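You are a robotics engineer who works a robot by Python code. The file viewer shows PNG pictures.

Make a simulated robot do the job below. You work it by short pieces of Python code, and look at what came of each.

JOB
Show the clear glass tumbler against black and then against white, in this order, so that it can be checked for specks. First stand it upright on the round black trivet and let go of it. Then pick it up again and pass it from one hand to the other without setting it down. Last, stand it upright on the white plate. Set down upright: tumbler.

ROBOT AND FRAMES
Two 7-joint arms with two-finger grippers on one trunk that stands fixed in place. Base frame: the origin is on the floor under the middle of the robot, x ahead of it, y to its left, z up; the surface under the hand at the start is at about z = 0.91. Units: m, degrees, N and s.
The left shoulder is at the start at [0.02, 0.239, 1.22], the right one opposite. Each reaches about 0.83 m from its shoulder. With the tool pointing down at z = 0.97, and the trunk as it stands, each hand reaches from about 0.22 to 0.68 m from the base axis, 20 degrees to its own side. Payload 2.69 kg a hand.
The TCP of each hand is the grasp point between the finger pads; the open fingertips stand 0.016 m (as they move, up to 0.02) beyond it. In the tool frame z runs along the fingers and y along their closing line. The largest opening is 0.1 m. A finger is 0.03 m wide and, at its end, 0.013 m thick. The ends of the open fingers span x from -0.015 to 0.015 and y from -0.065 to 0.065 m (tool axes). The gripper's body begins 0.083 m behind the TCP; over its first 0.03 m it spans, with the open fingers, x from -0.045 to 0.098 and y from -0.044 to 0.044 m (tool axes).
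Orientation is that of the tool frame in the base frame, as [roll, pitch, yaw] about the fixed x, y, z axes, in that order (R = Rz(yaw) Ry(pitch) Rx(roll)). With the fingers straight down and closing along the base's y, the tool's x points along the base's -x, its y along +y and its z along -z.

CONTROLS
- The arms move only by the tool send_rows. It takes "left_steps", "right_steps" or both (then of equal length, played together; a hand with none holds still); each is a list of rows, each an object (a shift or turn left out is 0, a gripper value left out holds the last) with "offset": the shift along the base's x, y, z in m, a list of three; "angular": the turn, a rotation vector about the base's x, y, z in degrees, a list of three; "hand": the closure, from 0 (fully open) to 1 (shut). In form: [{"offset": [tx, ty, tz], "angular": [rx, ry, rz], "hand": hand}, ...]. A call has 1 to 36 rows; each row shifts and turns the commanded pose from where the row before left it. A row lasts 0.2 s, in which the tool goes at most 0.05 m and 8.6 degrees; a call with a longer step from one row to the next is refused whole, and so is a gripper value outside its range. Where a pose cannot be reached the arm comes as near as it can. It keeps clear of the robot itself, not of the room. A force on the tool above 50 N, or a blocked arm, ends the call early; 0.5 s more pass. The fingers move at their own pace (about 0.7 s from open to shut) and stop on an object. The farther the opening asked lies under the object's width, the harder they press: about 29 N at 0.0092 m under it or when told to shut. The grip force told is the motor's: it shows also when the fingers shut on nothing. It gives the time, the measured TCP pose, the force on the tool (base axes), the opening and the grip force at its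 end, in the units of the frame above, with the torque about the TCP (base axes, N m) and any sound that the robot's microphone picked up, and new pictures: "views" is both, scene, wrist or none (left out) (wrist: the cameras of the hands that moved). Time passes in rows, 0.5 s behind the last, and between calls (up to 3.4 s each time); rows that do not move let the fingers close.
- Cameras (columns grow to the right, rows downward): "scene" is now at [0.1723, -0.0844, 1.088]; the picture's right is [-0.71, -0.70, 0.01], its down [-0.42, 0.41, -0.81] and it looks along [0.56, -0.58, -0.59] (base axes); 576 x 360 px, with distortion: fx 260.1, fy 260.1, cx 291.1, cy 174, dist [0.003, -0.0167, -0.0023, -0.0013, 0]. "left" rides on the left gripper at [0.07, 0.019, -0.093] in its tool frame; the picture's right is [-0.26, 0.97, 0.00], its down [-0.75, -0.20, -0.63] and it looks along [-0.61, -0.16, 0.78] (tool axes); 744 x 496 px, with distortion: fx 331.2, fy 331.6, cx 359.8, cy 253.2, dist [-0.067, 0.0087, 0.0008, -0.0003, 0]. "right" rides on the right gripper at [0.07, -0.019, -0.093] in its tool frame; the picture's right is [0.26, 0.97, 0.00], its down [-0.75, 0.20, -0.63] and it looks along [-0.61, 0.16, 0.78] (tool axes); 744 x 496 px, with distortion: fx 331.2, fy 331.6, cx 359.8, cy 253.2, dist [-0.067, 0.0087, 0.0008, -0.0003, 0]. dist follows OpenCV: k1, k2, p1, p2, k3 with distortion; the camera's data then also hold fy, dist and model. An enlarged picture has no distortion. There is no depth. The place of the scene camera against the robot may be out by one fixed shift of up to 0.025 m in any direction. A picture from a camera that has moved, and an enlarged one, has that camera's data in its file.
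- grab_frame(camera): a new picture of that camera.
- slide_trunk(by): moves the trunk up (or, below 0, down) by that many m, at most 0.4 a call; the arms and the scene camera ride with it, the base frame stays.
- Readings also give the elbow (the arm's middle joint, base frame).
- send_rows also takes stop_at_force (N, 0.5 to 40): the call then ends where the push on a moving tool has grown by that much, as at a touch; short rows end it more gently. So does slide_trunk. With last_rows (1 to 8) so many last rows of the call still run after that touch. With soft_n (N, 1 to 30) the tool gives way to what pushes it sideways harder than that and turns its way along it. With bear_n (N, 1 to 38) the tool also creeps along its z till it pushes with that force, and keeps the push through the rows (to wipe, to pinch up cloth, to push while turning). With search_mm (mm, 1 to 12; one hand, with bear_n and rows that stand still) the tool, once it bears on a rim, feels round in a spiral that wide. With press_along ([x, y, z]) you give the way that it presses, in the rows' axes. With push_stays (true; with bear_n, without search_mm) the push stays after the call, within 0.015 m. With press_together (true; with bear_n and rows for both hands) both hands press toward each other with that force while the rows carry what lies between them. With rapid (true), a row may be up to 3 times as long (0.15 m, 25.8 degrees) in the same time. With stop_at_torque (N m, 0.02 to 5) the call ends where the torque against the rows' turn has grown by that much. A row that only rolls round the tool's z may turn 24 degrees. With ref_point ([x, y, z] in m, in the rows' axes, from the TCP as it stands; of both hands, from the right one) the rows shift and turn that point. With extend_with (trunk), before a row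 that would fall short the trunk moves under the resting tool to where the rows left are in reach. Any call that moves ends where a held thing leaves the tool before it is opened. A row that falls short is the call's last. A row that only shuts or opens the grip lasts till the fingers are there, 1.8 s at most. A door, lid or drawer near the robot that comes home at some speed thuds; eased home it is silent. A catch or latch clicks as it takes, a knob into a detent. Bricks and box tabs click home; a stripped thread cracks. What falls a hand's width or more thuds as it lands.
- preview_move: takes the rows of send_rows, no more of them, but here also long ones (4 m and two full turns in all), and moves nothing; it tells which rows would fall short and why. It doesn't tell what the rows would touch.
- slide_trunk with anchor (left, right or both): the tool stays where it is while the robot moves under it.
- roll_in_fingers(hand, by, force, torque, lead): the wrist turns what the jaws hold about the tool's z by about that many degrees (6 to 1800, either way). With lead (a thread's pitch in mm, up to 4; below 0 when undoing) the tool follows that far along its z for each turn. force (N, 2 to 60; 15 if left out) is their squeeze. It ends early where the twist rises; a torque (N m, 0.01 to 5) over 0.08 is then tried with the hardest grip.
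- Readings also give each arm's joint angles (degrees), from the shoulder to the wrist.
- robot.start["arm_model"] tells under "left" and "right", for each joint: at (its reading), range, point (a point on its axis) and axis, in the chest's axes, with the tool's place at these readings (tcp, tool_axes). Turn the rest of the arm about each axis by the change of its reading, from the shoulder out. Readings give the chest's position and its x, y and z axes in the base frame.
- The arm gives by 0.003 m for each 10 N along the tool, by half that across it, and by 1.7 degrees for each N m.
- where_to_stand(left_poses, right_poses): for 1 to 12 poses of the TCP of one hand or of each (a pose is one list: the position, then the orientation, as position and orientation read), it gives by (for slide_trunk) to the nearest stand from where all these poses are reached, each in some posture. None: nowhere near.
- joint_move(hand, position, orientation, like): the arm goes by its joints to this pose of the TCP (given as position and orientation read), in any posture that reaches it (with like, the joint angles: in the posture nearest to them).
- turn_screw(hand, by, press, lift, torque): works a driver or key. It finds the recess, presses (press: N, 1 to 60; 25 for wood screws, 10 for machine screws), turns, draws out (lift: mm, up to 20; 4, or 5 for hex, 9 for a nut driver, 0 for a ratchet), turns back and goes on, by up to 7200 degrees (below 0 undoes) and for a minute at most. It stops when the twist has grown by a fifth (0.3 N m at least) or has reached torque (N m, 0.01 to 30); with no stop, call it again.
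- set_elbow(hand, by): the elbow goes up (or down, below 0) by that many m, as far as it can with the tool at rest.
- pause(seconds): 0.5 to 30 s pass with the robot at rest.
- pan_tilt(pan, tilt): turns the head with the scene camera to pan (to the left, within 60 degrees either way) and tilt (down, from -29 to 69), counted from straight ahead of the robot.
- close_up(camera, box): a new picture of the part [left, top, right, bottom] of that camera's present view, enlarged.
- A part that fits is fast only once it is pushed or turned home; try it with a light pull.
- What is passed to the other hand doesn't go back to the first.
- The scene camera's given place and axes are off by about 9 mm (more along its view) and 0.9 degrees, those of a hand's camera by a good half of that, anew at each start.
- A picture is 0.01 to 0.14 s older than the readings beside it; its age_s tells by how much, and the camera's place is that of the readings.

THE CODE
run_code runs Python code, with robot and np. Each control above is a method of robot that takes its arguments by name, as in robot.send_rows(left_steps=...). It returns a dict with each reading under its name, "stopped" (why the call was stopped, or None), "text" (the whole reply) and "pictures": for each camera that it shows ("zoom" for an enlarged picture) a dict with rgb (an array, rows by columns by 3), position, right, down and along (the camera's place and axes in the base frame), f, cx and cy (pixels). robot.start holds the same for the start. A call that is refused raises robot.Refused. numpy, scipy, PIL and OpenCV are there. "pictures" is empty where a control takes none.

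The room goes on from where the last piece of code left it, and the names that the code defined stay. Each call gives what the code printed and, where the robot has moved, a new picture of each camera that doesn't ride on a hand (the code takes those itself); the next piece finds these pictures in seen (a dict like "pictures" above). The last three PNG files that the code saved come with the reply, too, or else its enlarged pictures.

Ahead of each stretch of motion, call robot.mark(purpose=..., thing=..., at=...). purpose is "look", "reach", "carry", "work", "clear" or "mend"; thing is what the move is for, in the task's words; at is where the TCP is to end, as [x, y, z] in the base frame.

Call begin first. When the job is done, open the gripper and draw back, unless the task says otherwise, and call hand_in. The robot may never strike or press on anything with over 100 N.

Request:
begin()

```text
The code runs in /workdir/runs/start0.
clock: 0.0
left_position: [0.4315, -0.0154, 1.166]
left_orientation: [179.9, 0.0, -180.0]
left_wrist_force: [0.4, -0.1, 0.0]
left_wrist_torque: [-0.02, 0.0, 0.01]
left_opening: 0.0999
left_grip_force: 0.1
left_joint angles: [149.7, -8.2, 38.7, 87.3, -14.9, -63.8, 44.2]
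left_elbow: [0.2012, 0.1723, 1.4831]
right_position: [0.2972, -0.3952, 1.2001]
right_orientation: [179.8, -0.8, 179.9]
right_wrist_force: [0.0, 0.6, -0.5]
right_wrist_torque: [-0.01, -0.01, 0.0]
right_opening: 0.1002
right_grip_force: 0.2
right_joint angles: [171.9, -9.9, -40.4, 121.4, 15.0, -59.8, -47.4]
right_elbow: [0.0867, -0.2029, 1.5374]
trunk travel left (down, up): [-0.447, 0.243]
chest position: [0.021, 0.0, 1.2205]
chest axes: [[0.9999, -0.0001, -0.0172], [0.0001, 1.0, 0.0], [0.0172, 0.0, 0.9999]]
head pan, tilt: [-45.4, 35.5]
at 0 s; pictures: scene
```

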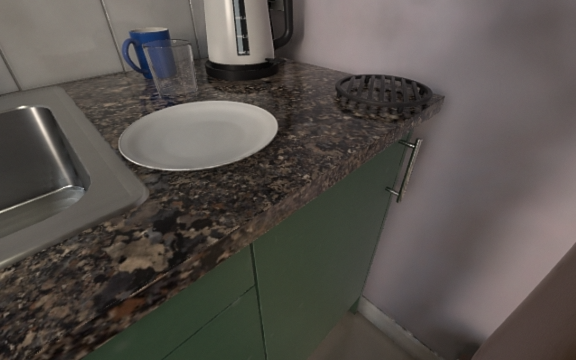

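```python
import numpy as np, cv2
from PIL import Image
print(robot.start.keys())
print(robot.start['arm_model'])
def sv(p,name):
    Image.fromarray(np.array(p['rgb']).astype(np.uint8)).save(name)
def info(p):
    return {k:v for k,v in p.items() if k!='rgb'}
S0=robot.start['pictures']['scene']
print(info(S0))
L0=robot.grab_frame(camera='left')['pictures']['left']; R0=robot.grab_frame(camera='right')['pictures']['right']
print(info(L0),info(R0))
sv(L0,'L0.png'); sv(R0,'R0.png')
Z=robot.close_up(camera='scene',box=[100,10,300,135])['pictures']['zoom']; print(info(Z)); sv(Z,'Z0.png')
```

```text
dict_keys(['stopped', 'text', 'clock', 'left_position', 'left_orientation', 'left_wrist_force', 'left_wrist_torque', 'left_opening', 'left_grip_force', 'left_joint angles', 'left_elbow', 'right_position', 'right_orientation', 'right_wrist_force', 'right_wrist_torque', 'right_opening', 'right_grip_force', 'right_joint angles', 'right_elbow', 'trunk travel left (down, up)', 'chest position', 'chest axes', 'head pan, tilt', 'pictures', 'arm_model'])
{'left': {'at': [149.66, -8.23, 38.67, 87.34, -14.93, -63.81, 44.19], 'range': [[-66.0, 170.0], [-23.0, 147.0], [-147.0, 147.0], [2.0, 144.0], [-164.0, 164.0], [-115.0, 115.0], [-172.0, 172.0]], 'point': [[-0.001, 0.1698, 0.0004], [-0.001, 0.2389, 0.0004], [0.0459, 0.225, 0.0838], [0.1743, 0.1744, 0.2649], [0.2504, 0.1116, 0.251], [0.3837, -0.0148, 0.166], [0.3856, -0.0146, 0.111]], 'axis': [[0.0, -1.0, 0.0], [-0.8716, 0.0, 0.4903], [-0.4852, 0.1431, -0.8626], [0.5994, 0.7727, -0.209], [-0.6585, 0.6244, 0.4202], [-0.6964, -0.7172, -0.0256], [-0.0345, -0.0021, 0.9994]], 'slides': [False, False, False, False, False, False, False], 'tcp': [0.3908, -0.0143, -0.0389], 'tool_axes': [[-0.9994, -0.0003, -0.0345], [-0.0004, 1.0, 0.0021], [0.0345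, 0.0021, -0.9994]]}, 'right': {'at': [171.92, -9.93, -40.45, 121.37, 15.04, -59.82, -47.44], 'range': [[-66.0, 170.0], [-23.0, 147.0], [-147.0, 147.0], [2.0, 144.0], [-164.0, 164.0], [-115.0, 115.0], [-172.0, 172.0]], 'point': [[-0.001, -0.1697, 0.0004], [-0.001, -0.2388, 0.0004], [0.0108, -0.2221, 0.095], [0.061, -0.2021, 0.3161], [0.1324, -0.2681, 0.2939], [0.2524, -0.3966, 0.1939], [0.2534, -0.3964, 0.1389]], 'axis': [[0.0, -1.0, 0.0], [0.9923, 0.0, -0.1236], [0.1217, 0.1724, 0.9775], [0.6276, 0.7496, -0.2104], [0.5932, -0.6354, -0.4943], [-0.7369, -0.6758, -0.0157], [0.018, 0.0036, -0.9998]], 'slides': [False, False, False, False, False, False, False], 'tcp': [0.2561, -0.3959, -0.0111], 'tool_axes': [[-0.9998, 0.0007, -0.018], [0.0007, 1.0, 0.0036], [0.018, 0.0036, -0.9998]]}}
{'position': array([ 0.1723, -0.0844,  1.088 ]), 'right': array([-0.7115, -0.7026,  0.0122]), 'down': array([-0.4221,  0.4134, -0.8068]), 'along': array([ 0.5618, -0.5792, -0.5907]), 'f': 260.1, 'cx': 291.1, 'cy': 174.0, 'fy': 260.1, 'dist': array([ 0.003 , -0.0167, -0.0023, -0.0013,  0.    ]), 'model': 'radial', 'age_s': 0.04}
{'position': array([0.3617, 0.0033, 1.2589]), 'right': array([2.570e-01, 9.664e-01, 6.000e-04]), 'down': array([ 0.7504, -0.1999,  0.6301]), 'along': array([ 0.609 , -0.1616, -0.7766]), 'f': 331.2, 'cx': 359.8, 'cy': 253.2, 'fy': 331.6, 'dist': array([-0.067 ,  0.0087,  0.0008, -0.0003,  0.    ]), 'model': 'radial', 'age_s': 0.052} {'position': array([ 0.2293, -0.4134,  1.2929]), 'right': array([-0.2564,  0.9665,  0.0083]), 'down': array([0.7606, 0.1966, 0.6188]), 'along': array([ 0.5964,  0.165 , -0.7855]), 'f': 331.2, 'cx': 359.8, 'cy': 253.2, 'fy': 331.6, 'dist': array([-0.067 ,  0.0087,  0.0008, -0.0003,  0.    ]), 'model': 'radial', 'age_s': 0.039}
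{'position': array([ 0.1723, -0.0844,  1.088 ]), 'right': array([-0.7115, -0.7026,  0.0122]), 'down': array([-0.4221,  0.4134, -0.8068]), 'along': array([ 0.5618, -0.5792, -0.5907]), 'f': 740.1, 'cx': 548.5, 'cy': 468.5, 'age_s': 0.04}
at 0 s; pictures: L0.png, R0.png, Z0.png
```

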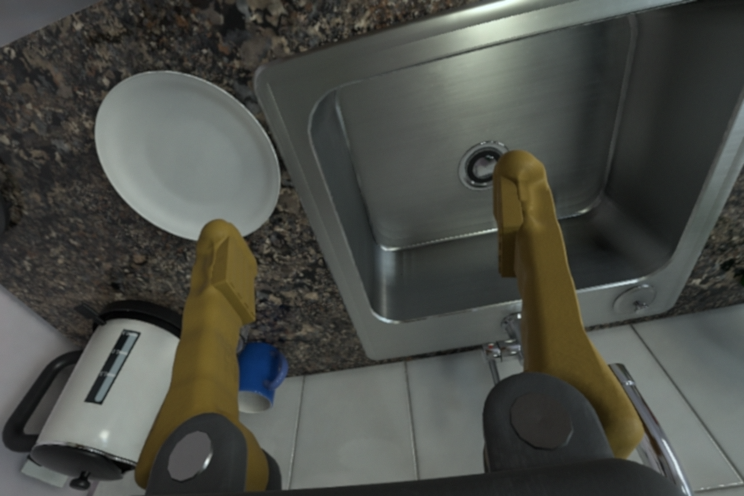

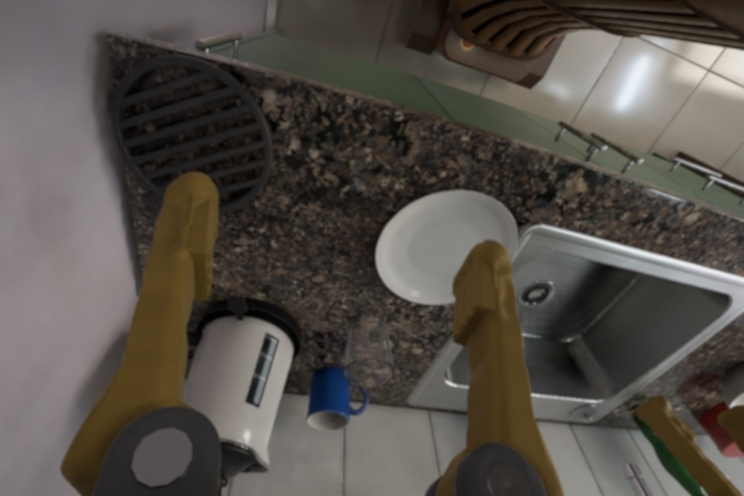

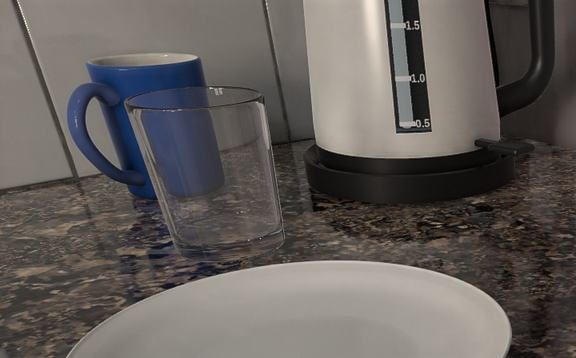

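```python
from scipy.spatial.transform import Rotation as Rot
def ray(p,u,v):
    fy=p.get('fy',p['f'])
    if 'dist' in p:
        K=np.array([[p['f'],0,p['cx']],[0,fy,p['cy']],[0,0,1.]])
        x,y=cv2.undistortPoints(np.array([[[u,v]]],float),K,np.array(p['dist']))[0,0]
    else:
        x=(u-p['cx'])/p['f'];y=(v-p['cy'])/fy
    d=x*np.array(p['right'])+y*np.array(p['down'])+np.array(p['along'])
    return np.array(p['position']),d/np.linalg.norm(d)
def hit(p,u,v,z):
    o,d=ray(p,u,v);return o+d*(z-o[2])/d[2]
def proj(p,X):
    X=np.atleast_2d(X)-np.array(p['position'])
    c=np.stack([X@np.array(p['right']),X@np.array(p['down']),X@np.array(p['along'])],1)
    x=c[:,0]/c[:,2];y=c[:,1]/c[:,2]
    if 'dist' in p:
        k1,k2,p1,p2,k3=p['dist'];r2=x*x+y*y
        s=1+k1*r2+k2*r2**2+k3*r2**3
        x,y=x*s+2*p1*x*y+p2*(r2+2*x*x),y*s+p1*(r2+2*y*y)+2*p2*x*y
    return np.stack([p['cx']+p['f']*x,p['cy']+p.get('fy',p['f'])*y],1)
def tri(obs):
    A=np.zeros((3,3));b=np.zeros(3)
    for p,u,v in obs:
        o,d=ray(p,u,v);M=np.eye(3)-np.outer(d,d);A+=M;b+=M@o
    X=np.linalg.solve(A,b)
    return X,[np.linalg.norm(np.cross(X-ray(p,u,v)[0],ray(p,u,v)[1])) for p,u,v in obs]
ZS=robot.close_up(camera='scene',box=[110,25,238,105])['pictures']['zoom']; print(info(ZS)); sv(ZS,'ZS.png')
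ZR=robot.close_up(camera='right',box=[270,300,470,434])['pictures']['zoom']; print(info(ZR)); sv(ZR,'ZR.png')
ZT=robot.close_up(camera='scene',box=[320,52,456,137])['pictures']['zoom']; print(info(ZT)); sv(ZT,'ZT.png')
```

```text
{'position': array([ 0.1723, -0.0844,  1.088 ]), 'right': array([-0.7115, -0.7026,  0.0122]), 'down': array([-0.4221,  0.4134, -0.8068]), 'along': array([ 0.5618, -0.5792, -0.5907]), 'f': 1158.6, 'cx': 810.2, 'cy': 664.4, 'age_s': 0.04}
{'position': array([ 0.2293, -0.4134,  1.2929]), 'right': array([-0.2564,  0.9665,  0.0083]), 'down': array([0.7606, 0.1966, 0.6188]), 'along': array([ 0.5964,  0.165 , -0.7855]), 'f': 1195.7, 'cx': 333.5, 'cy': -169.0, 'age_s': 0.039}
{'position': array([ 0.1723, -0.0844,  1.088 ]), 'right': array([-0.7115, -0.7026,  0.0122]), 'down': array([-0.4221,  0.4134, -0.8068]), 'along': array([ 0.5618, -0.5792, -0.5907]), 'f': 1092.5, 'cx': -121.1, 'cy': 513.0, 'age_s': 0.04}
at 0 s; pictures: ZS.png, ZR.png, ZT.png
```

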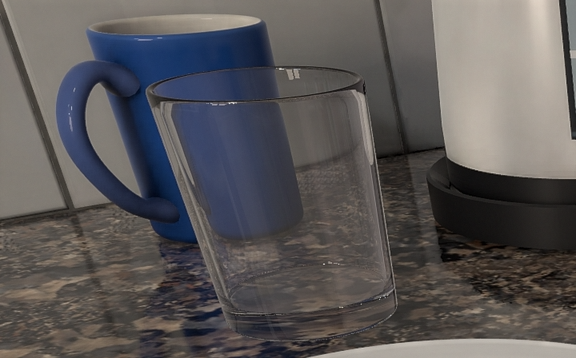

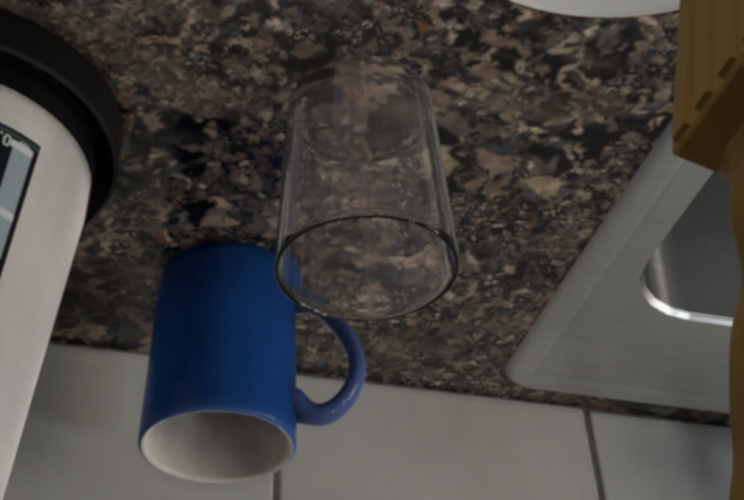

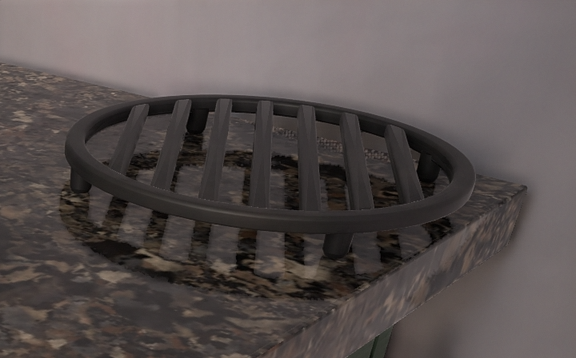

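```python
ZRT=robot.close_up(camera='right',box=[70,25,350,222])['pictures']['zoom']; print(info(ZRT)); sv(ZRT,'ZRT.png')
ZRP=robot.close_up(camera='right',box=[350,175,560,315])['pictures']['zoom']; print(info(ZRP)); sv(ZRP,'ZRP.png')
ZLP=robot.close_up(camera='left',box=[50,55,350,255])['pictures']['zoom']; print(info(ZLP)); sv(ZLP,'ZLP.png')
print('rim ctr',tri([(ZS,256,85),(ZR,367,267)]))
print('bottom ctr',tri([(ZS,310,312),(ZR,362,108)]))
print('mug rim',tri([(ZS,175,26),(ZR,218,446)]))
print('counter corner',tri([(ZT,527,186),(R0,107,35)]))
print(hit(ZS,310,312,.91),hit(ZR,362,108,.91))
print('plate',hit(S0,199,131,.92),hit(R0,447,247,.92),hit(L0,188,155,.92))
print('trivet',hit(ZT,270,150,.93),hit(R0,193,132,.93))
```

```text
{'position': array([ 0.2293, -0.4134,  1.2929]), 'right': array([-0.2564,  0.9665,  0.0083]), 'down': array([0.7606, 0.1966, 0.6188]), 'along': array([ 0.5964,  0.165 , -0.7855]), 'f': 763.6, 'cx': 746.1, 'cy': 572.0, 'age_s': 0.039}
{'position': array([ 0.2293, -0.4134,  1.2929]), 'right': array([-0.2564,  0.9665,  0.0083]), 'down': array([0.7606, 0.1966, 0.6188]), 'along': array([ 0.5964,  0.165 , -0.7855]), 'f': 1141.1, 'cx': 33.7, 'cy': 279.9, 'age_s': 0.039}
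{'position': array([0.3617, 0.0033, 1.2589]), 'right': array([2.570e-01, 9.664e-01, 6.000e-04]), 'down': array([ 0.7504, -0.1999,  0.6301]), 'along': array([ 0.609 , -0.1616, -0.7766]), 'f': 754.6, 'cx': 766.2, 'cy': 493.4, 'age_s': 0.052}
rim ctr (array([ 0.66755104, -0.28175246,  1.00564852]), [np.float64(0.004210735261086037), np.float64(0.004210735261086294)])
bottom ctr (array([ 0.6699045 , -0.28107702,  0.91789001]), [np.float64(0.005368721327356841), np.float64(0.005368721327356818)])
mug rim (array([ 0.82937881, -0.31417449,  1.00902037]), [np.float64(0.0068570862371819955), np.float64(0.006857086237181748)])
counter corner (array([ 0.30905048, -0.64818194,  0.91587839]), [np.float64(0.002726112716663959), np.float64(0.0027261127166640317)])
[ 0.67870339 -0.28831378  0.91      ] [ 0.68648555 -0.27407654  0.91      ]
plate [ 0.49317231 -0.22946993  0.92      ] [ 0.47051118 -0.2177839   0.92      ] [ 0.44727474 -0.21173948  0.92      ]
trivet [ 0.39438213 -0.56500141  0.93      ] [ 0.38664789 -0.55844777  0.93      ]
at 0 s; pictures: ZRT.png, ZRP.png, ZLP.png
```

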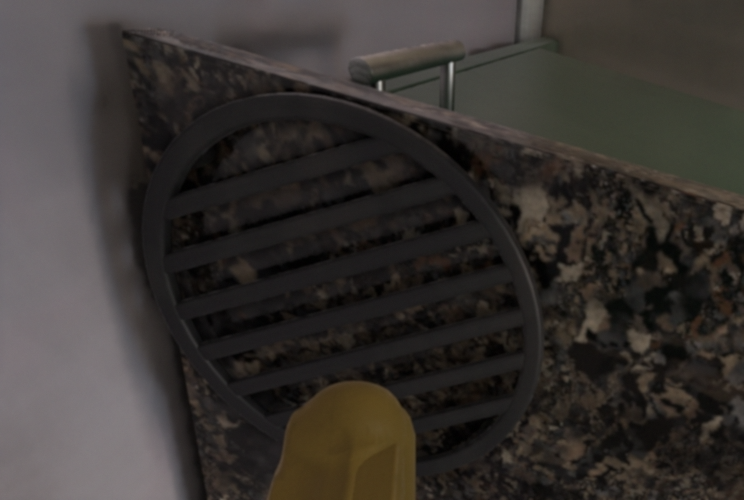

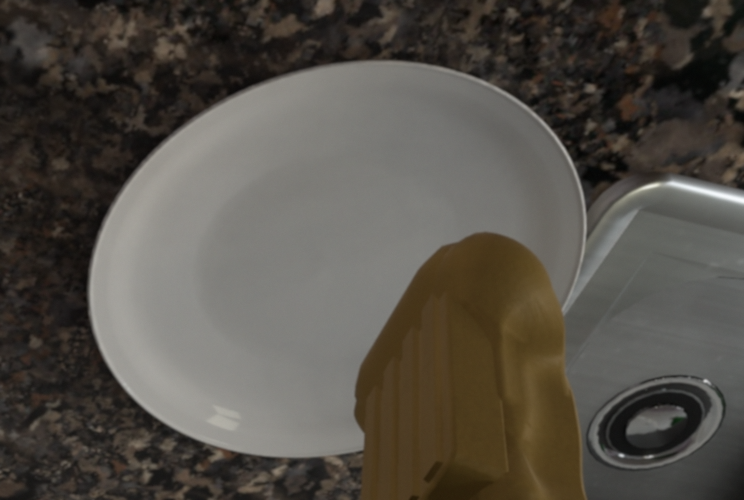

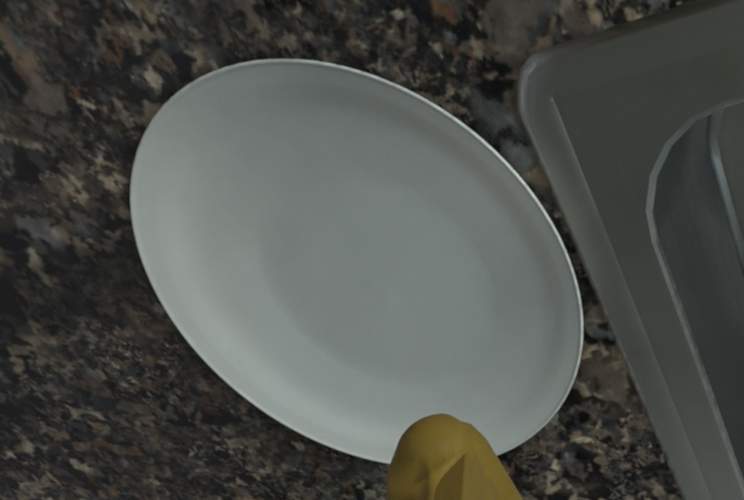

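```python
from scipy.optimize import least_squares
def fitc(p,pts,z):
    P=np.array([hit(p,u,v,z)[:2] for u,v in pts])
    r=least_squares(lambda q:np.linalg.norm(P-q[:2],axis=1)-q[2],[*P.mean(0),.05])
    return np.round(r.x,4),round(float(np.abs(r.fun).max()),4)
plR=[(89,285),(104,217),(150,155),(225,98),(300,69),(380,60),(470,75),(540,120),(577,180),(585,230),(575,290),(300,457),(220,449),(150,414),(105,355)]
plL=[(130,195),(142,130),(190,80),(280,59),(370,74),(450,117),(520,180),(565,250),(582,330),(566,400),(520,446),(350,456),(270,420),(190,348),(145,270)]
plS=[(118,145),(130,126),(160,109),(200,101),(240,102),(268,112),(278,127),(267,146),(235,162),(190,170),(150,168),(126,159)]
for z in (.915,.925,.935,.945):
    print('plate',z,fitc(ZRP,plR,z),fitc(ZLP,plL,z),fitc(S0,plS,z))
trR=[(142,225),(155,165),(200,115),(285,92),(370,110),(450,160),(510,230),(541,320),(530,395),(490,450),(440,472),(250,425),(190,355),(155,290)]
trS=[(66,143),(90,115),(140,98),(220,95),(300,100),(380,115),(440,138),(474,170)]
for z in (.925,.935,.945):
    print('trivet',z,fitc(ZRT,trR,z),fitc(ZT,trS,z))
rimR=[(276,268),(290,240),(325,221),(370,215),(415,222),(448,241),(458,265),(445,291),(410,312),(365,319),(320,313),(288,294)]
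rimS=[(147,91),(170,78),(220,69),(280,66),(335,69),(364,82),(345,91),(290,99),(230,104),(175,102)]
for z in (.99,1.0,1.01):
    print('rim',z,fitc(ZR,rimR,z),fitc(ZS,rimS,z))
def ortho(p,z,xr=(.25,.95),yr=(-.75,.15),res=.001):
    xs=np.arange(xr[1],xr[0],-res);ys=np.arange(yr[1],yr[0],-res)
    Y,X=np.meshgrid(ys,xs)
    P=np.stack([X.ravel(),Y.ravel(),np.full(X.size,z)],1)
    uv=proj(p,P).astype(np.float32).reshape(*X.shape,2)
    return cv2.remap(np.array(p['rgb']).astype(np.uint8),uv[...,0],uv[...,1],cv2.INTER_LINEAR)
def grid(im,xr=(.25,.95),yr=(-.75,.15),res=.001):
    im=np.clip(im*1.5,0,255).astype(np.uint8).copy()
    for x in np.arange(np.ceil(xr[0]*10)/10,xr[1],.1):
        v=int(round((xr[1]-x)/res));cv2.line(im,(0,v),(im.shape[1],v),(255,255,0),1);cv2.putText(im,'%.1f'%x,(2,v-2),0,.5,(255,255,0))
    for y in np.arange(np.ceil(yr[0]*10)/10,yr[1],.1):
        u=int(round((yr[1]-y)/res));cv2.line(im,(u,0),(u,im.shape[0]),(255,255,0),1);cv2.putText(im,'%.1f'%y,(u+2,12),0,.5,(255,255,0))
    return im
for n,p in (('oS',S0),('oR',R0),('oL',L0)):
    Image.fromarray(grid(ortho(p,.91))).save(n+'.png')
```

```text
plate 0.915 (array([ 0.4874, -0.2108,  0.1046]), 0.0022) (array([ 0.4649, -0.2239,  0.1028]), 0.001) (array([ 0.5091, -0.2439,  0.1101]), 0.0021)
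plate 0.925 (array([ 0.4806, -0.2162,  0.1018]), 0.0021) (array([ 0.4619, -0.2173,  0.0998]), 0.001) (array([ 0.4896, -0.2347,  0.1037]), 0.002)
plate 0.935 (array([ 0.4738, -0.2215,  0.0991]), 0.0021) (array([ 0.4589, -0.2107,  0.0968]), 0.001) (array([ 0.4702, -0.2255,  0.0973]), 0.0019)
plate 0.945 (array([ 0.467 , -0.2269,  0.0963]), 0.002) (array([ 0.4559, -0.2041,  0.0938]), 0.0009) (array([ 0.4507, -0.2163,  0.091 ]), 0.0018)
trivet 0.925 (array([ 0.4027, -0.5609,  0.0907]), 0.003) (array([ 0.4035, -0.5802,  0.092 ]), 0.0021)
trivet 0.935 (array([ 0.398 , -0.5569,  0.0882]), 0.0029) (array([ 0.3893, -0.5498,  0.0864]), 0.002)
trivet 0.945 (array([ 0.3933, -0.5529,  0.0858]), 0.0028) (array([ 0.3751, -0.5194,  0.0807]), 0.0018)
rim 0.99 (array([ 0.7002, -0.2703,  0.0418]), 0.0007) (array([ 0.7404, -0.3146,  0.0445]), 0.0024)
rim 1.0 (array([ 0.6847, -0.275 ,  0.0404]), 0.0007) (array([ 0.6824, -0.2911,  0.0399]), 0.0021)
rim 1.01 (array([ 0.6691, -0.2797,  0.039 ]), 0.0007) (array([ 0.6245, -0.2676,  0.0354]), 0.0019)
at 0 s; pictures: oS.png, oR.png, oL.png
```

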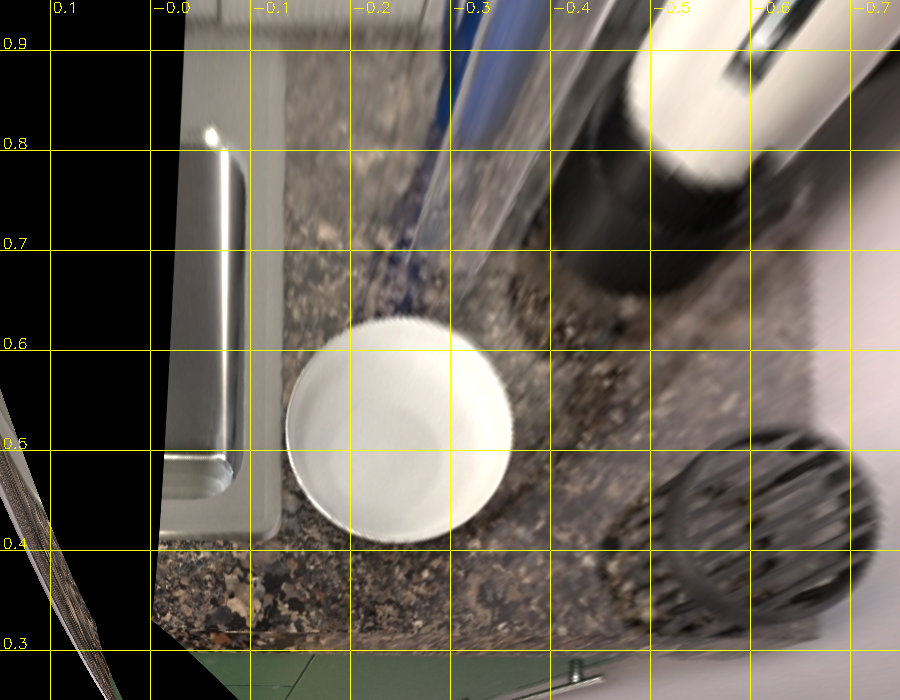

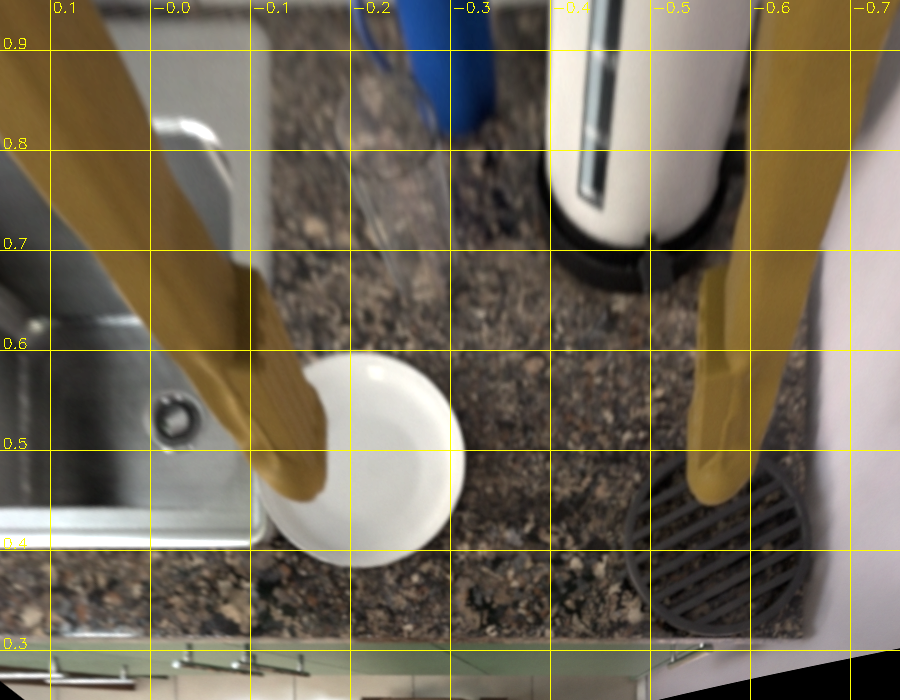

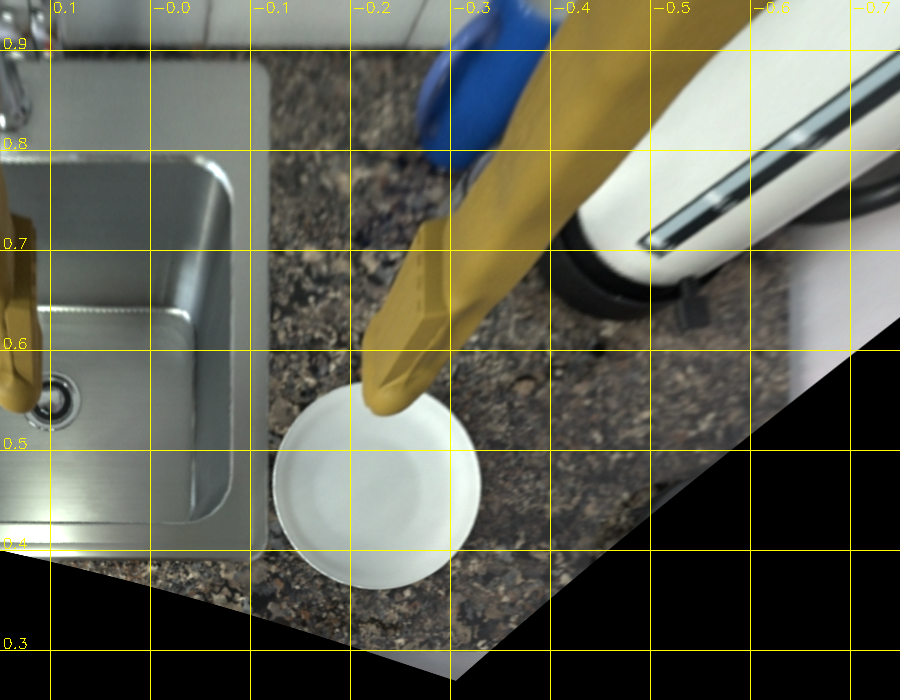

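```python
robot.mark(purpose='look',thing='room above the counter and the hands',at=[0.4315,-0.0154,1.166])
r=robot.pan_tilt(pan=-15,tilt=-8)
S1=r['pictures']['scene'];print(info(S1));sv(S1,'S1.png')
uv=proj(S1,[0.4315,-0.0154,1.22])[0];print(uv)
b=[int(uv[0]-130),max(0,int(uv[1]-100)),int(uv[0]+130),max(0,int(uv[1]-100))+200]
ZH=robot.close_up(camera='scene',box=b)['pictures']['zoom'];print(info(ZH));sv(ZH,'ZH.png')
```

```text
{'position': array([ 0.2093, -0.0321,  1.1838]), 'right': array([-0.2606, -0.9654,  0.0044]), 'down': array([ 0.1168, -0.0361, -0.9925]), 'along': array([ 0.9584, -0.2581,  0.1222]), 'f': 260.1, 'cx': 291.1, 'cy': 174.0, 'fy': 260.1, 'dist': array([ 0.003 , -0.0167, -0.0023, -0.0013,  0.    ]), 'model': 'radial', 'age_s': 0.045}
[200.77323772 160.99718257]
{'position': array([ 0.2093, -0.0321,  1.1838]), 'right': array([-0.2606, -0.9654,  0.0044]), 'down': array([ 0.1168, -0.0361, -0.9925]), 'along': array([ 0.9584, -0.2581,  0.1222]), 'f': 462.3, 'cx': 451.2, 'cy': 203.1, 'age_s': 0.045}
at 2 s; pictures: scene, S1.png, ZH.png
```

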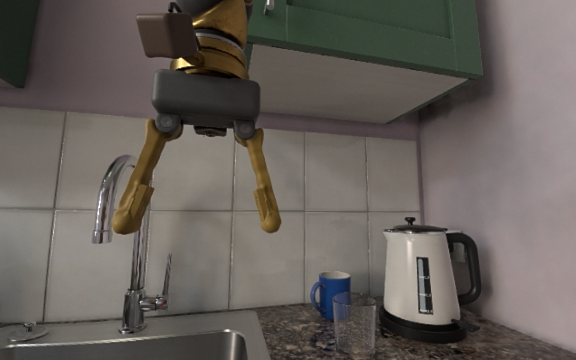

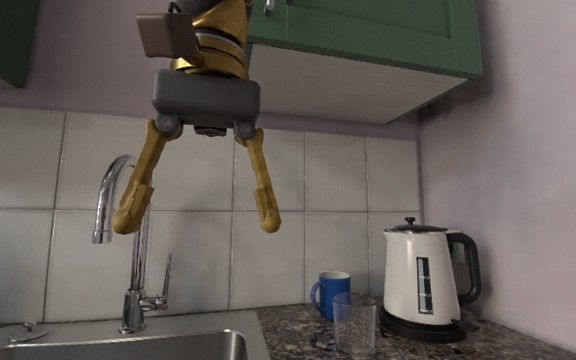

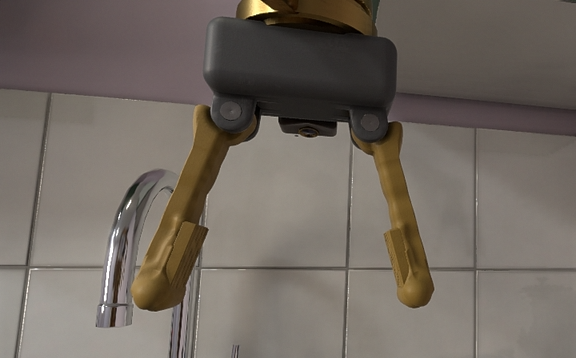

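```python
def hitx(p,u,v,x):
    o,d=ray(p,u,v);return o+d*(x-o[0])/d[0]
T=np.array([0.4315,-0.0154,1.166])
for n,(u,v,dx) in dict(pivL=(230,111,-.018),pivR=(369,123,-.018),padLtop=(208,229,.01),padLbot=(183,297,.01),padRtop=(385,232,.01),padRbot=(397,288,.01),tipL=(155,310,0),tipR=(415,307,0),bodyL=(204,70,-.02),bodyR=(397,80,-.02)).items():
    print(n,np.round(hitx(ZH,u,v,T[0]+dx)-T,4))
ZS1=robot.close_up(camera='scene',box=[280,262,436,360])['pictures']['zoom'];print(info(ZS1));sv(ZS1,'ZS1.png')
ZH2=robot.close_up(camera='scene',box=[95,105,305,240])['pictures']['zoom'];sv(ZH2,'ZH2.png')
print('cab back',hitx(S1,385,124,.91),hitx(S1,262,113,.91))
for z in (1.36,1.40,1.44):
    print(z,hit(S1,470,78,z),hit(S1,250,42,z),hit(S1,385,124,z))
print('kettle top',tri([(S1,410,218),(L0,80,485)]))
print('tap',hitx(S1,101,242,.7),hitx(S1,132,330,.86))
```

```text
pivL [-0.018  0.024  0.079]
pivR [-0.018  -0.0333  0.0787]
padLtop [0.01   0.0355 0.0313]
padLbot [0.01   0.0437 0.001 ]
padRtop [ 0.01   -0.045   0.0316]
padRbot [ 0.01   -0.0515  0.0039]
tipL [ 0.      0.0512 -0.0034]
tipR [ 0.     -0.0588 -0.0046]
bodyL [-0.02    0.0343  0.0949]
bodyR [-0.02   -0.0453  0.0993]
{'position': array([ 0.2093, -0.0321,  1.1838]), 'right': array([-0.2606, -0.9654,  0.0044]), 'down': array([ 0.1168, -0.0361, -0.9925]), 'along': array([ 0.9584, -0.2581,  0.1222]), 'f': 922.6, 'cx': 46.2, 'cy': -313.0, 'age_s': 0.045}
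cab back [ 0.91       -0.53142862  1.44532165] [ 0.91       -0.13564669  1.44212279]
1.36 [ 0.47260695 -0.35903994  1.36      ] [ 0.475067   -0.05696913  1.36      ] [ 0.68139606 -0.36852225  1.36      ]
1.4 [ 0.53238151 -0.43326013  1.4       ] [ 0.53540003 -0.06261479  1.4       ] [ 0.78856883 -0.44489507  1.4       ]
1.44 [ 0.59215608 -0.50748032  1.44      ] [ 0.59573305 -0.06826044  1.44      ] [ 0.89574161 -0.52126789  1.44      ]
kettle top (array([ 0.70051464, -0.43215734,  1.1540008 ]), [np.float64(0.005479233391429206), np.float64(0.0054792333914292805)])
tap [0.7        0.15075163 1.12441005] [0.86       0.13991484 0.91992374]
at 2 s; pictures: ZS1.png, ZH2.png
```

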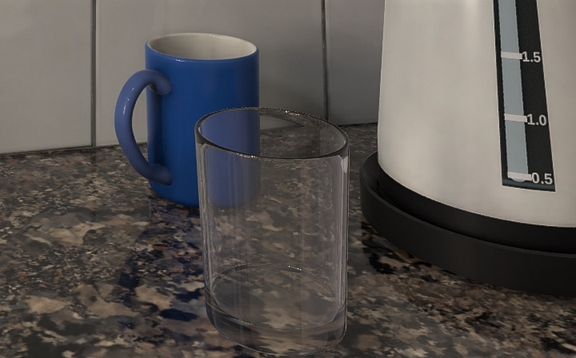

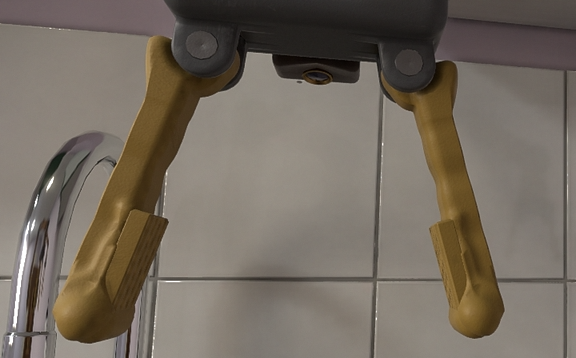

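```python
def Rtool(az,p):
    a=np.radians(az);p=np.radians(p)
    z=np.array([np.cos(a)*np.cos(p),np.sin(a)*np.cos(p),-np.sin(p)]);y=np.array([-np.sin(a),np.cos(a),0]);x=np.cross(y,z)
    return Rot.from_matrix(np.stack([x,y,z],1))
def pose(P,az,p): return [*map(float,P),*map(float,Rtool(az,p).as_euler('xyz',degrees=True))]
print(robot.where_to_stand(right_poses=[pose([.675,-.28,.965],0,48),pose([.395,-.557,.99],-40,48),pose([.395,-.557,.962],-40,30),pose([.45,-.13,1.05],80,30)],left_poses=[pose([.45,-.13,1.1],-100,45),pose([.47,-.22,.99],-70,45)])['text'])
FR1=robot.close_up(camera='right',box=[40,160,340,496])['pictures']['zoom'];FR2=robot.close_up(camera='right',box=[380,220,620,496])['pictures']['zoom']
FL1=robot.close_up(camera='left',box=[100,210,340,496])['pictures']['zoom'];FL2=robot.close_up(camera='left',box=[420,140,700,470])['pictures']['zoom']
print(FR1['rgb'].shape,FR2['rgb'].shape)
Image.fromarray(np.hstack([FR1['rgb'],FR2['rgb']]).astype(np.uint8)).save('FR.png')
Image.fromarray(np.hstack([FL1['rgb'],FL2['rgb']]).astype(np.uint8)).save('FL.png')
```

```text
by: 0.0
(500, 744, 3) (500, 744, 3)
at 2 s; pictures: scene, FR.png, FL.png
```

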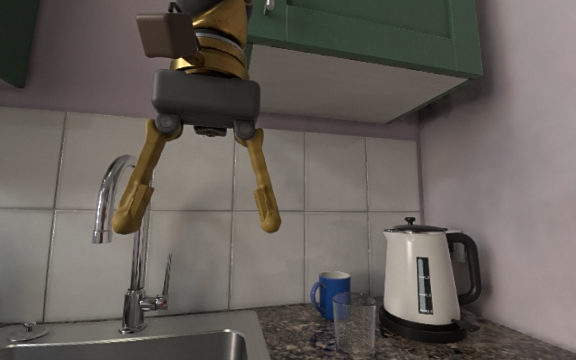

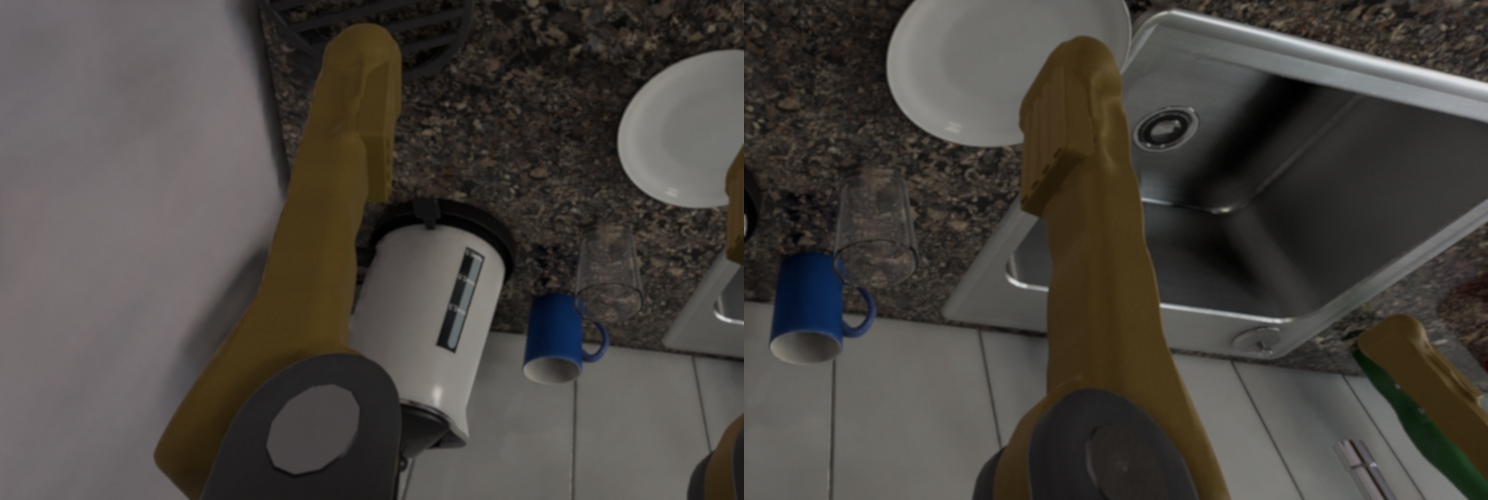

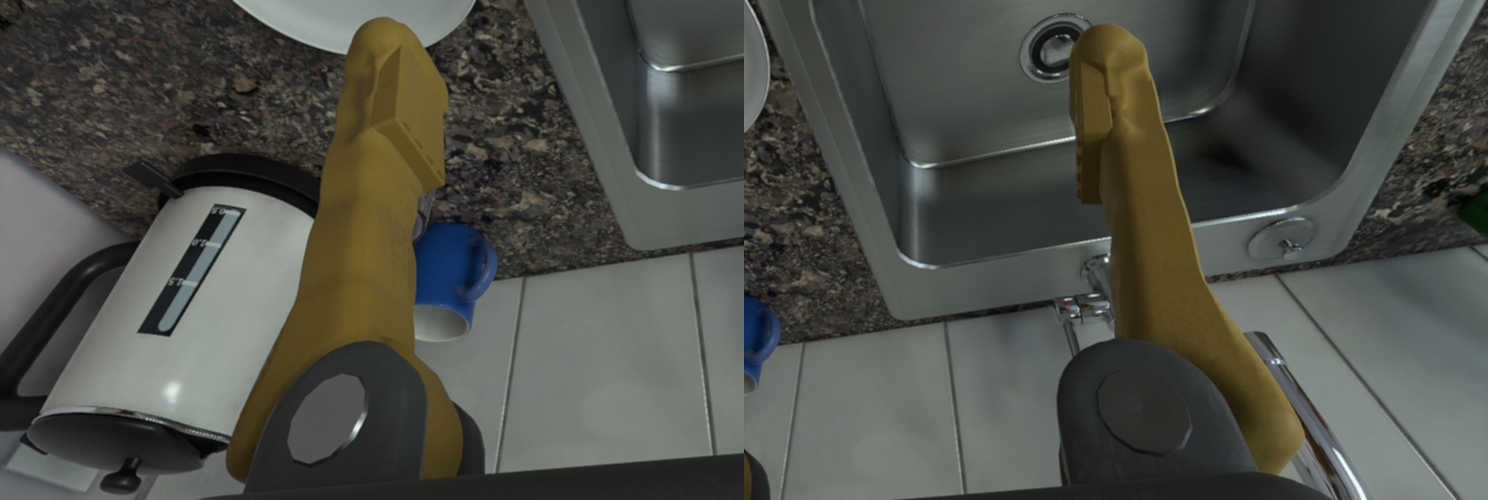

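```python
def hp(im):
    g=cv2.cvtColor(im,cv2.COLOR_RGB2GRAY).astype(np.float32)
    return cv2.GaussianBlur(g,(0,0),1.3)-cv2.GaussianBlur(g,(0,0),8)
def match(pa,pb,pts,z=.91,w=22,s=45,thr=.6):
    out=[]
    for x,y in pts:
        a=ortho(pa,z,(x-w*.001-.0005,x+w*.001),(y-w*.001-.0005,y+w*.001));m=(w+s)*.001
        b=ortho(pb,z,(x-m-.0005,x+m),(y-m-.0005,y+m))
        if (a.sum(2)==0).any(): continue
        yel=((a[...,0].astype(int)-a[...,2])>45).mean()
        if yel>.05 or (a.min(2)>105).mean()>.1: continue
        c=cv2.matchTemplate(hp(b),hp(a),cv2.TM_CCOEFF_NORMED);_,mx,_,(j,i)=cv2.minMaxLoc(c)
        if mx>thr: out.append(((x,y),(x-(i-s)*.001,y-(j-s)*.001),mx))
    return out
pts=[(x,y) for x in np.arange(.34,.9,.035) for y in np.arange(-.6,.15,.035)]
mRL=match(R0,L0,pts);mRS=match(R0,S0,pts,thr=.55);mLS=match(L0,S0,pts,thr=.55)
for n,m in (('RL',mRL),('RS',mRS),('LS',mLS)):
    print(n,len(m))
    for a,b,c in m: print(np.round(a,3),np.round(np.array(b)-a,3),round(c,2))
```

```text
[-0.001 -0.01 ] 0.88
[ 0.515 -0.46 ] [-0.001 -0.01 ] 0.82
[ 0.515 -0.425] [ 0.    -0.011] 0.82
[ 0.515 -0.39 ] [ 0.001 -0.011] 0.66
[ 0.515 -0.005] [0.045 0.044] 0.72
[0.515 0.03 ] [0.012 0.011] 0.71
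[0.515 0.065] [0.038 0.012] 1.0
[0.515 0.1  ] [ 0.009 -0.033] 1.0
[ 0.55  -0.495] [-0.002 -0.01 ] 0.82
[ 0.55 -0.46] [-0.002 -0.01 ] 0.78
[ 0.55  -0.425] [-0.002 -0.01 ] 0.67
[ 0.55 -0.39] [ 0.    -0.011] 0.76
[ 0.55 -0.32] [ 0.04  -0.041] 0.66
[ 0.55  -0.005] [-0.005  0.045] 0.76
[0.55 0.03] [0.014 0.009] 0.98
[0.55  0.065] [0.013 0.022] 1.0
[0.55 0.1 ] [ 0.004 -0.022] 1.0
[ 0.585 -0.46 ] [-0.002 -0.01 ] 0.79
[ 0.585 -0.425] [-0.003 -0.009] 0.71
[ 0.585 -0.39 ] [-0.002 -0.01 ] 0.83
[0.585 0.03 ] [0.033 0.006] 1.0
[0.585 0.1  ] [0.044 0.003] 1.0
[0.585 0.135] [ 0.045 -0.03 ] 0.99
[ 0.62  -0.495] [-0.005 -0.008] 0.65
[ 0.62 -0.46] [-0.005 -0.008] 0.85
[ 0.62  -0.425] [-0.003 -0.01 ] 0.73
[ 0.62 -0.39] [-0.003 -0.01 ] 0.87
[ 0.62  -0.355] [-0.002 -0.01 ] 0.74
[0.62 0.1 ] [0.044 0.024] 1.0
[0.62  0.135] [ 0.028 -0.025] 0.96
[ 0.655 -0.495] [-0.004 -0.009] 0.83
[ 0.655 -0.46 ] [-0.004 -0.009] 0.88
[ 0.655 -0.425] [-0.004 -0.01 ] 0.68
[ 0.655 -0.39 ] [-0.005 -0.01 ] 0.83
[ 0.655 -0.355] [-0.005 -0.01 ] 0.78
[ 0.655 -0.32 ] [-0.005 -0.011] 0.61
[ 0.655 -0.25 ] [-0.002 -0.011] 0.58
[ 0.655 -0.215] [-0.001 -0.011] 0.6
[ 0.655 -0.18 ] [-0.002 -0.012] 0.66
[ 0.655 -0.145] [-0.002 -0.013] 0.77
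[ 0.655 -0.11 ] [-0.01   0.042] 0.57
[ 0.655 -0.075] [-0.045  0.027] 0.69
[0.655 0.1  ] [0.009 0.016] 1.0
[0.655 0.135] [ 0.044 -0.007] 1.0
[ 0.69 -0.53] [-0.04   0.003] 0.57
[ 0.69  -0.495] [ 0.012 -0.023] 0.56
[ 0.69 -0.46] [ 0.012 -0.032] 0.59
[ 0.69 -0.39] [-0.008 -0.009] 0.63
[ 0.69  -0.355] [-0.006 -0.01 ] 0.72
[ 0.69  -0.215] [-0.005 -0.012] 0.65
[ 0.69 -0.18] [-0.004 -0.012] 0.88
[ 0.69  -0.145] [-0.004 -0.013] 0.76
[0.69  0.135] [-0.032 -0.018] 1.0
[ 0.725 -0.565] [ 0.042 -0.044] 0.72
[ 0.725 -0.53 ] [-0.036 -0.005] 0.68
[ 0.725 -0.215] [-0.007 -0.012] 0.63
[ 0.725 -0.18 ] [-0.007 -0.013] 0.92
[ 0.725 -0.145] [-0.006 -0.013] 0.87
[ 0.725 -0.11 ] [-0.006 -0.014] 0.73
[ 0.725 -0.075] [0.016 0.012] 0.72
[0.725 0.135] [-0.012 -0.003] 1.0
[ 0.76  -0.565] [ 0.035 -0.043] 0.72
[ 0.76 -0.25] [-0.001  0.031] 0.56
[ 0.76 -0.18] [-0.009 -0.014] 0.68
[ 0.76  -0.145] [-0.008 -0.014] 0.7
[ 0.76 -0.11] [ 0.045 -0.016] 0.76
[ 0.76  -0.075] [0.036 0.012] 0.69
[0.76  0.135] [0.011 0.02 ] 1.0
[ 0.795 -0.565] [-0.008 -0.031] 0.69
[ 0.795 -0.53 ] [0.045 0.019] 0.72
[ 0.795 -0.32 ] [-0.014 -0.009] 0.61
[ 0.795 -0.215] [-0.013 -0.009] 0.76
[ 0.795 -0.145] [-0.011 -0.015] 0.57
[ 0.795 -0.11 ] [-0.008 -0.014] 0.85
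[ 0.795 -0.005] [0.007 0.032] 1.0
[ 0.83  -0.565] [-0.017 -0.033] 0.66
[ 0.83 -0.32] [ 0.045 -0.045] 0.59
[ 0.83  -0.215] [-0.014 -0.012] 0.85
[ 0.83  -0.145] [-0.014 -0.015] 0.64
[ 0.83 -0.11] [-0.015 -0.015] 0.84
[0.83 0.03] [ 0.    -0.004] 1.0
[ 0.865 -0.565] [-0.037 -0.045] 0.68
[ 0.865 -0.355] [0.005 0.037] 0.59
[ 0.865 -0.145] [-0.016 -0.017] 0.65
[ 0.865 -0.11 ] [-0.017 -0.015] 0.78
[ 0.865 -0.005] [0.033 0.028] 0.95
LS 139
[ 0.34 -0.32] [ 0.018 -0.02 ] 0.95
[ 0.34  -0.285] [ 0.019 -0.019] 0.92
[ 0.34 -0.25] [ 0.019 -0.018] 0.93
[ 0.34  -0.215] [ 0.019 -0.017] 0.88
[ 0.34 -0.18] [ 0.019 -0.016] 0.94
[ 0.375 -0.355] [ 0.019 -0.021] 0.95
[ 0.375 -0.145] [ 0.02  -0.013] 0.67
[ 0.375 -0.11 ] [ 0.02  -0.014] 0.88
[ 0.375 -0.075] [ 0.02  -0.012] 0.88
[ 0.41 -0.39] [ 0.019 -0.021] 0.92
[ 0.41  -0.355] [ 0.019 -0.021] 0.9
[ 0.41 -0.11] [ 0.02  -0.013] 0.69
[ 0.41  -0.075] [ 0.024 -0.02 ] 0.74
[ 0.41 -0.04] [ 0.024 -0.041] 0.81
[ 0.41  -0.005] [ 0.02  -0.038] 0.72
[ 0.445 -0.46 ] [ 0.019 -0.023] 0.66
[ 0.445 -0.425] [ 0.02  -0.022] 0.92
[ 0.445 -0.39 ] [ 0.02  -0.021] 0.89
[ 0.445 -0.005] [-0.016 -0.029] 0.64
[0.445 0.03 ] [0.026 0.02 ] 0.92
[ 0.48  -0.495] [ 0.02  -0.024] 0.6
[ 0.48 -0.46] [ 0.02  -0.022] 0.88
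[ 0.48  -0.425] [ 0.02  -0.021] 0.86
[ 0.48 -0.39] [ 0.02  -0.021] 0.77
[ 0.48 -0.11] [ 0.045 -0.012] 0.83
[ 0.48  -0.075] [0.045 0.008] 0.73
[ 0.48  -0.005] [-0.032 -0.03 ] 0.79
[0.48 0.03] [0.031 0.012] 1.0
[ 0.515 -0.53 ] [ 0.019 -0.023] 0.79
[ 0.515 -0.495] [ 0.02  -0.023] 0.88
[ 0.515 -0.46 ] [ 0.02  -0.021] 0.85
[ 0.515 -0.425] [ 0.02  -0.021] 0.84
[ 0.515 -0.39 ] [ 0.02  -0.021] 0.7
[ 0.515 -0.11 ] [ 0.045 -0.011] 0.58
[ 0.515 -0.075] [0.045 0.008] 0.86
[ 0.515 -0.04 ] [ 0.008 -0.039] 0.59
[ 0.515 -0.005] [0.029 0.045] 0.96
[0.515 0.03 ] [0.027 0.01 ] 1.0
[0.515 0.065] [0.015 0.003] 1.0
[ 0.55  -0.565] [ 0.019 -0.023] 0.89
[ 0.55 -0.53] [ 0.019 -0.023] 0.83
[ 0.55  -0.495] [ 0.02  -0.023] 0.73
[ 0.55 -0.46] [ 0.02  -0.021] 0.7
[ 0.55  -0.425] [ 0.02 -0.02] 0.82
[ 0.55 -0.39] [ 0.02 -0.02] 0.8
[ 0.55 -0.32] [ 0.036 -0.045] 0.6
[ 0.55  -0.075] [0.042 0.009] 0.8
[ 0.55 -0.04] [-0.02  -0.038] 0.69
[ 0.55  -0.005] [-0.003  0.045] 0.79
[0.55 0.03] [0.031 0.008] 0.75
[0.55  0.065] [-0.016  0.005] 0.8
[0.55 0.1 ] [ 0.022 -0.016] 1.0
[ 0.585 -0.6  ] [ 0.019 -0.022] 0.79
[ 0.585 -0.565] [ 0.019 -0.022] 0.76
[ 0.585 -0.53 ] [ 0.02  -0.023] 0.63
[ 0.585 -0.495] [ 0.019 -0.02 ] 0.63
[ 0.585 -0.46 ] [ 0.02 -0.02] 0.74
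[ 0.585 -0.425] [ 0.021 -0.021] 0.79
[ 0.585 -0.39 ] [ 0.021 -0.02 ] 0.82
[ 0.585 -0.355] [ 0.021 -0.019] 0.78
[ 0.585 -0.11 ] [ 0.022 -0.014] 0.89
[ 0.585 -0.075] [0.045 0.009] 0.79
[ 0.585 -0.04 ] [-0.045 -0.038] 0.69
[ 0.585 -0.005] [0.002 0.043] 0.96
[0.585 0.03 ] [-0.021  0.009] 0.94
[ 0.62 -0.6 ] [ 0.02  -0.023] 0.76
[ 0.62  -0.565] [-0.022  0.002] 0.56
[ 0.62  -0.495] [ 0.021 -0.021] 0.69
[ 0.62 -0.46] [ 0.022 -0.02 ] 0.87
[ 0.62  -0.425] [ 0.022 -0.02 ] 0.68
[ 0.62 -0.39] [ 0.021 -0.02 ] 0.81
[ 0.62  -0.355] [ 0.02  -0.018] 0.8
[ 0.62 -0.18] [ 0.023 -0.016] 0.62
[ 0.62  -0.145] [ 0.022 -0.015] 0.89
[ 0.62 -0.11] [ 0.022 -0.014] 0.94
[ 0.62  -0.075] [0.045 0.009] 0.77
[ 0.62  -0.005] [0.041 0.039] 1.0
[0.62 0.03] [0.023 0.005] 1.0
[0.62 0.1 ] [0.032 0.011] 1.0
[ 0.655 -0.53 ] [-0.035  0.045] 0.62
[ 0.655 -0.46 ] [ 0.043 -0.027] 0.77
[ 0.655 -0.425] [ 0.02  -0.021] 0.79
[ 0.655 -0.18 ] [ 0.021 -0.015] 0.83
[ 0.655 -0.145] [ 0.022 -0.015] 0.88
[ 0.655 -0.11 ] [ 0.022 -0.014] 0.93
[ 0.655 -0.075] [0.045 0.01 ] 0.73
[ 0.655 -0.005] [-0.017  0.04 ] 1.0
[0.655 0.03 ] [0.031 0.003] 0.98
[0.655 0.1  ] [0.008 0.015] 1.0
[ 0.69 -0.6 ] [-0.024 -0.003] 0.6
[ 0.69  -0.215] [ 0.021 -0.016] 0.86
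[ 0.69 -0.18] [ 0.021 -0.016] 0.94
[ 0.69  -0.145] [ 0.021 -0.015] 0.89
[ 0.69 -0.11] [ 0.021 -0.015] 0.9
[ 0.69  -0.075] [ 0.045 -0.02 ] 0.63
[0.69 0.03] [-0.012  0.003] 0.89
[0.69  0.135] [-0.001 -0.011] 1.0
[ 0.725 -0.215] [ 0.019 -0.015] 0.63
[ 0.725 -0.18 ] [ 0.02  -0.015] 0.8
[ 0.725 -0.145] [ 0.021 -0.015] 0.79
[ 0.725 -0.11 ] [ 0.022 -0.015] 0.89
[ 0.725 -0.075] [ 0.012 -0.017] 0.7
[ 0.725 -0.04 ] [-0.036 -0.02 ] 0.68
[ 0.725 -0.005] [-0.004  0.036] 0.98
[0.725 0.03 ] [ 0.04  -0.001] 0.84
[0.725 0.135] [0.044 0.015] 1.0
[ 0.76  -0.215] [ 0.02  -0.015] 0.86
[ 0.76 -0.18] [ 0.02  -0.016] 0.85
[ 0.76  -0.145] [ 0.02  -0.016] 0.68
[ 0.76 -0.11] [ 0.022 -0.015] 0.93
[ 0.76 -0.04] [ 0.009 -0.013] 0.74
[ 0.76  -0.005] [0.021 0.033] 0.94
[0.76 0.03] [ 0.008 -0.001] 0.92
[0.76  0.135] [0.006 0.013] 1.0
[ 0.795 -0.215] [ 0.019 -0.015] 0.88
[ 0.795 -0.18 ] [ 0.019 -0.016] 0.87
[ 0.795 -0.145] [ 0.02  -0.016] 0.72
[ 0.795 -0.11 ] [ 0.019 -0.015] 0.96
[ 0.795 -0.005] [0.01  0.032] 1.0
[0.795 0.03 ] [-0.008 -0.002] 0.71
[ 0.83 -0.32] [-0.045  0.016] 0.56
[ 0.83  -0.285] [ 0.008 -0.04 ] 0.7
[ 0.83  -0.215] [ 0.017 -0.015] 0.73
[ 0.83 -0.18] [ 0.019 -0.015] 0.82
[ 0.83  -0.145] [ 0.02  -0.016] 0.77
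[ 0.83 -0.11] [ 0.019 -0.015] 0.92
[ 0.83  -0.005] [0.021 0.03 ] 0.59
[0.83 0.03] [ 0.045 -0.006] 0.8
[ 0.865 -0.355] [ 0.025 -0.016] 0.65
[ 0.865 -0.32 ] [ 0.01  -0.026] 0.8
[ 0.865 -0.285] [-0.041  0.01 ] 0.68
[ 0.865 -0.215] [ 0.017 -0.015] 0.82
[ 0.865 -0.18 ] [ 0.016 -0.015] 0.85
[ 0.865 -0.145] [ 0.018 -0.016] 0.7
[ 0.865 -0.11 ] [ 0.026 -0.014] 0.88
[ 0.865 -0.075] [ 0.03  -0.014] 0.81
[ 0.865 -0.04 ] [ 0.031 -0.045] 0.68
[ 0.865 -0.005] [0.012 0.029] 1.0
[0.865 0.03 ] [ 0.036 -0.007] 0.77
at 2 s; pictures: none, as the robot has not moved
```

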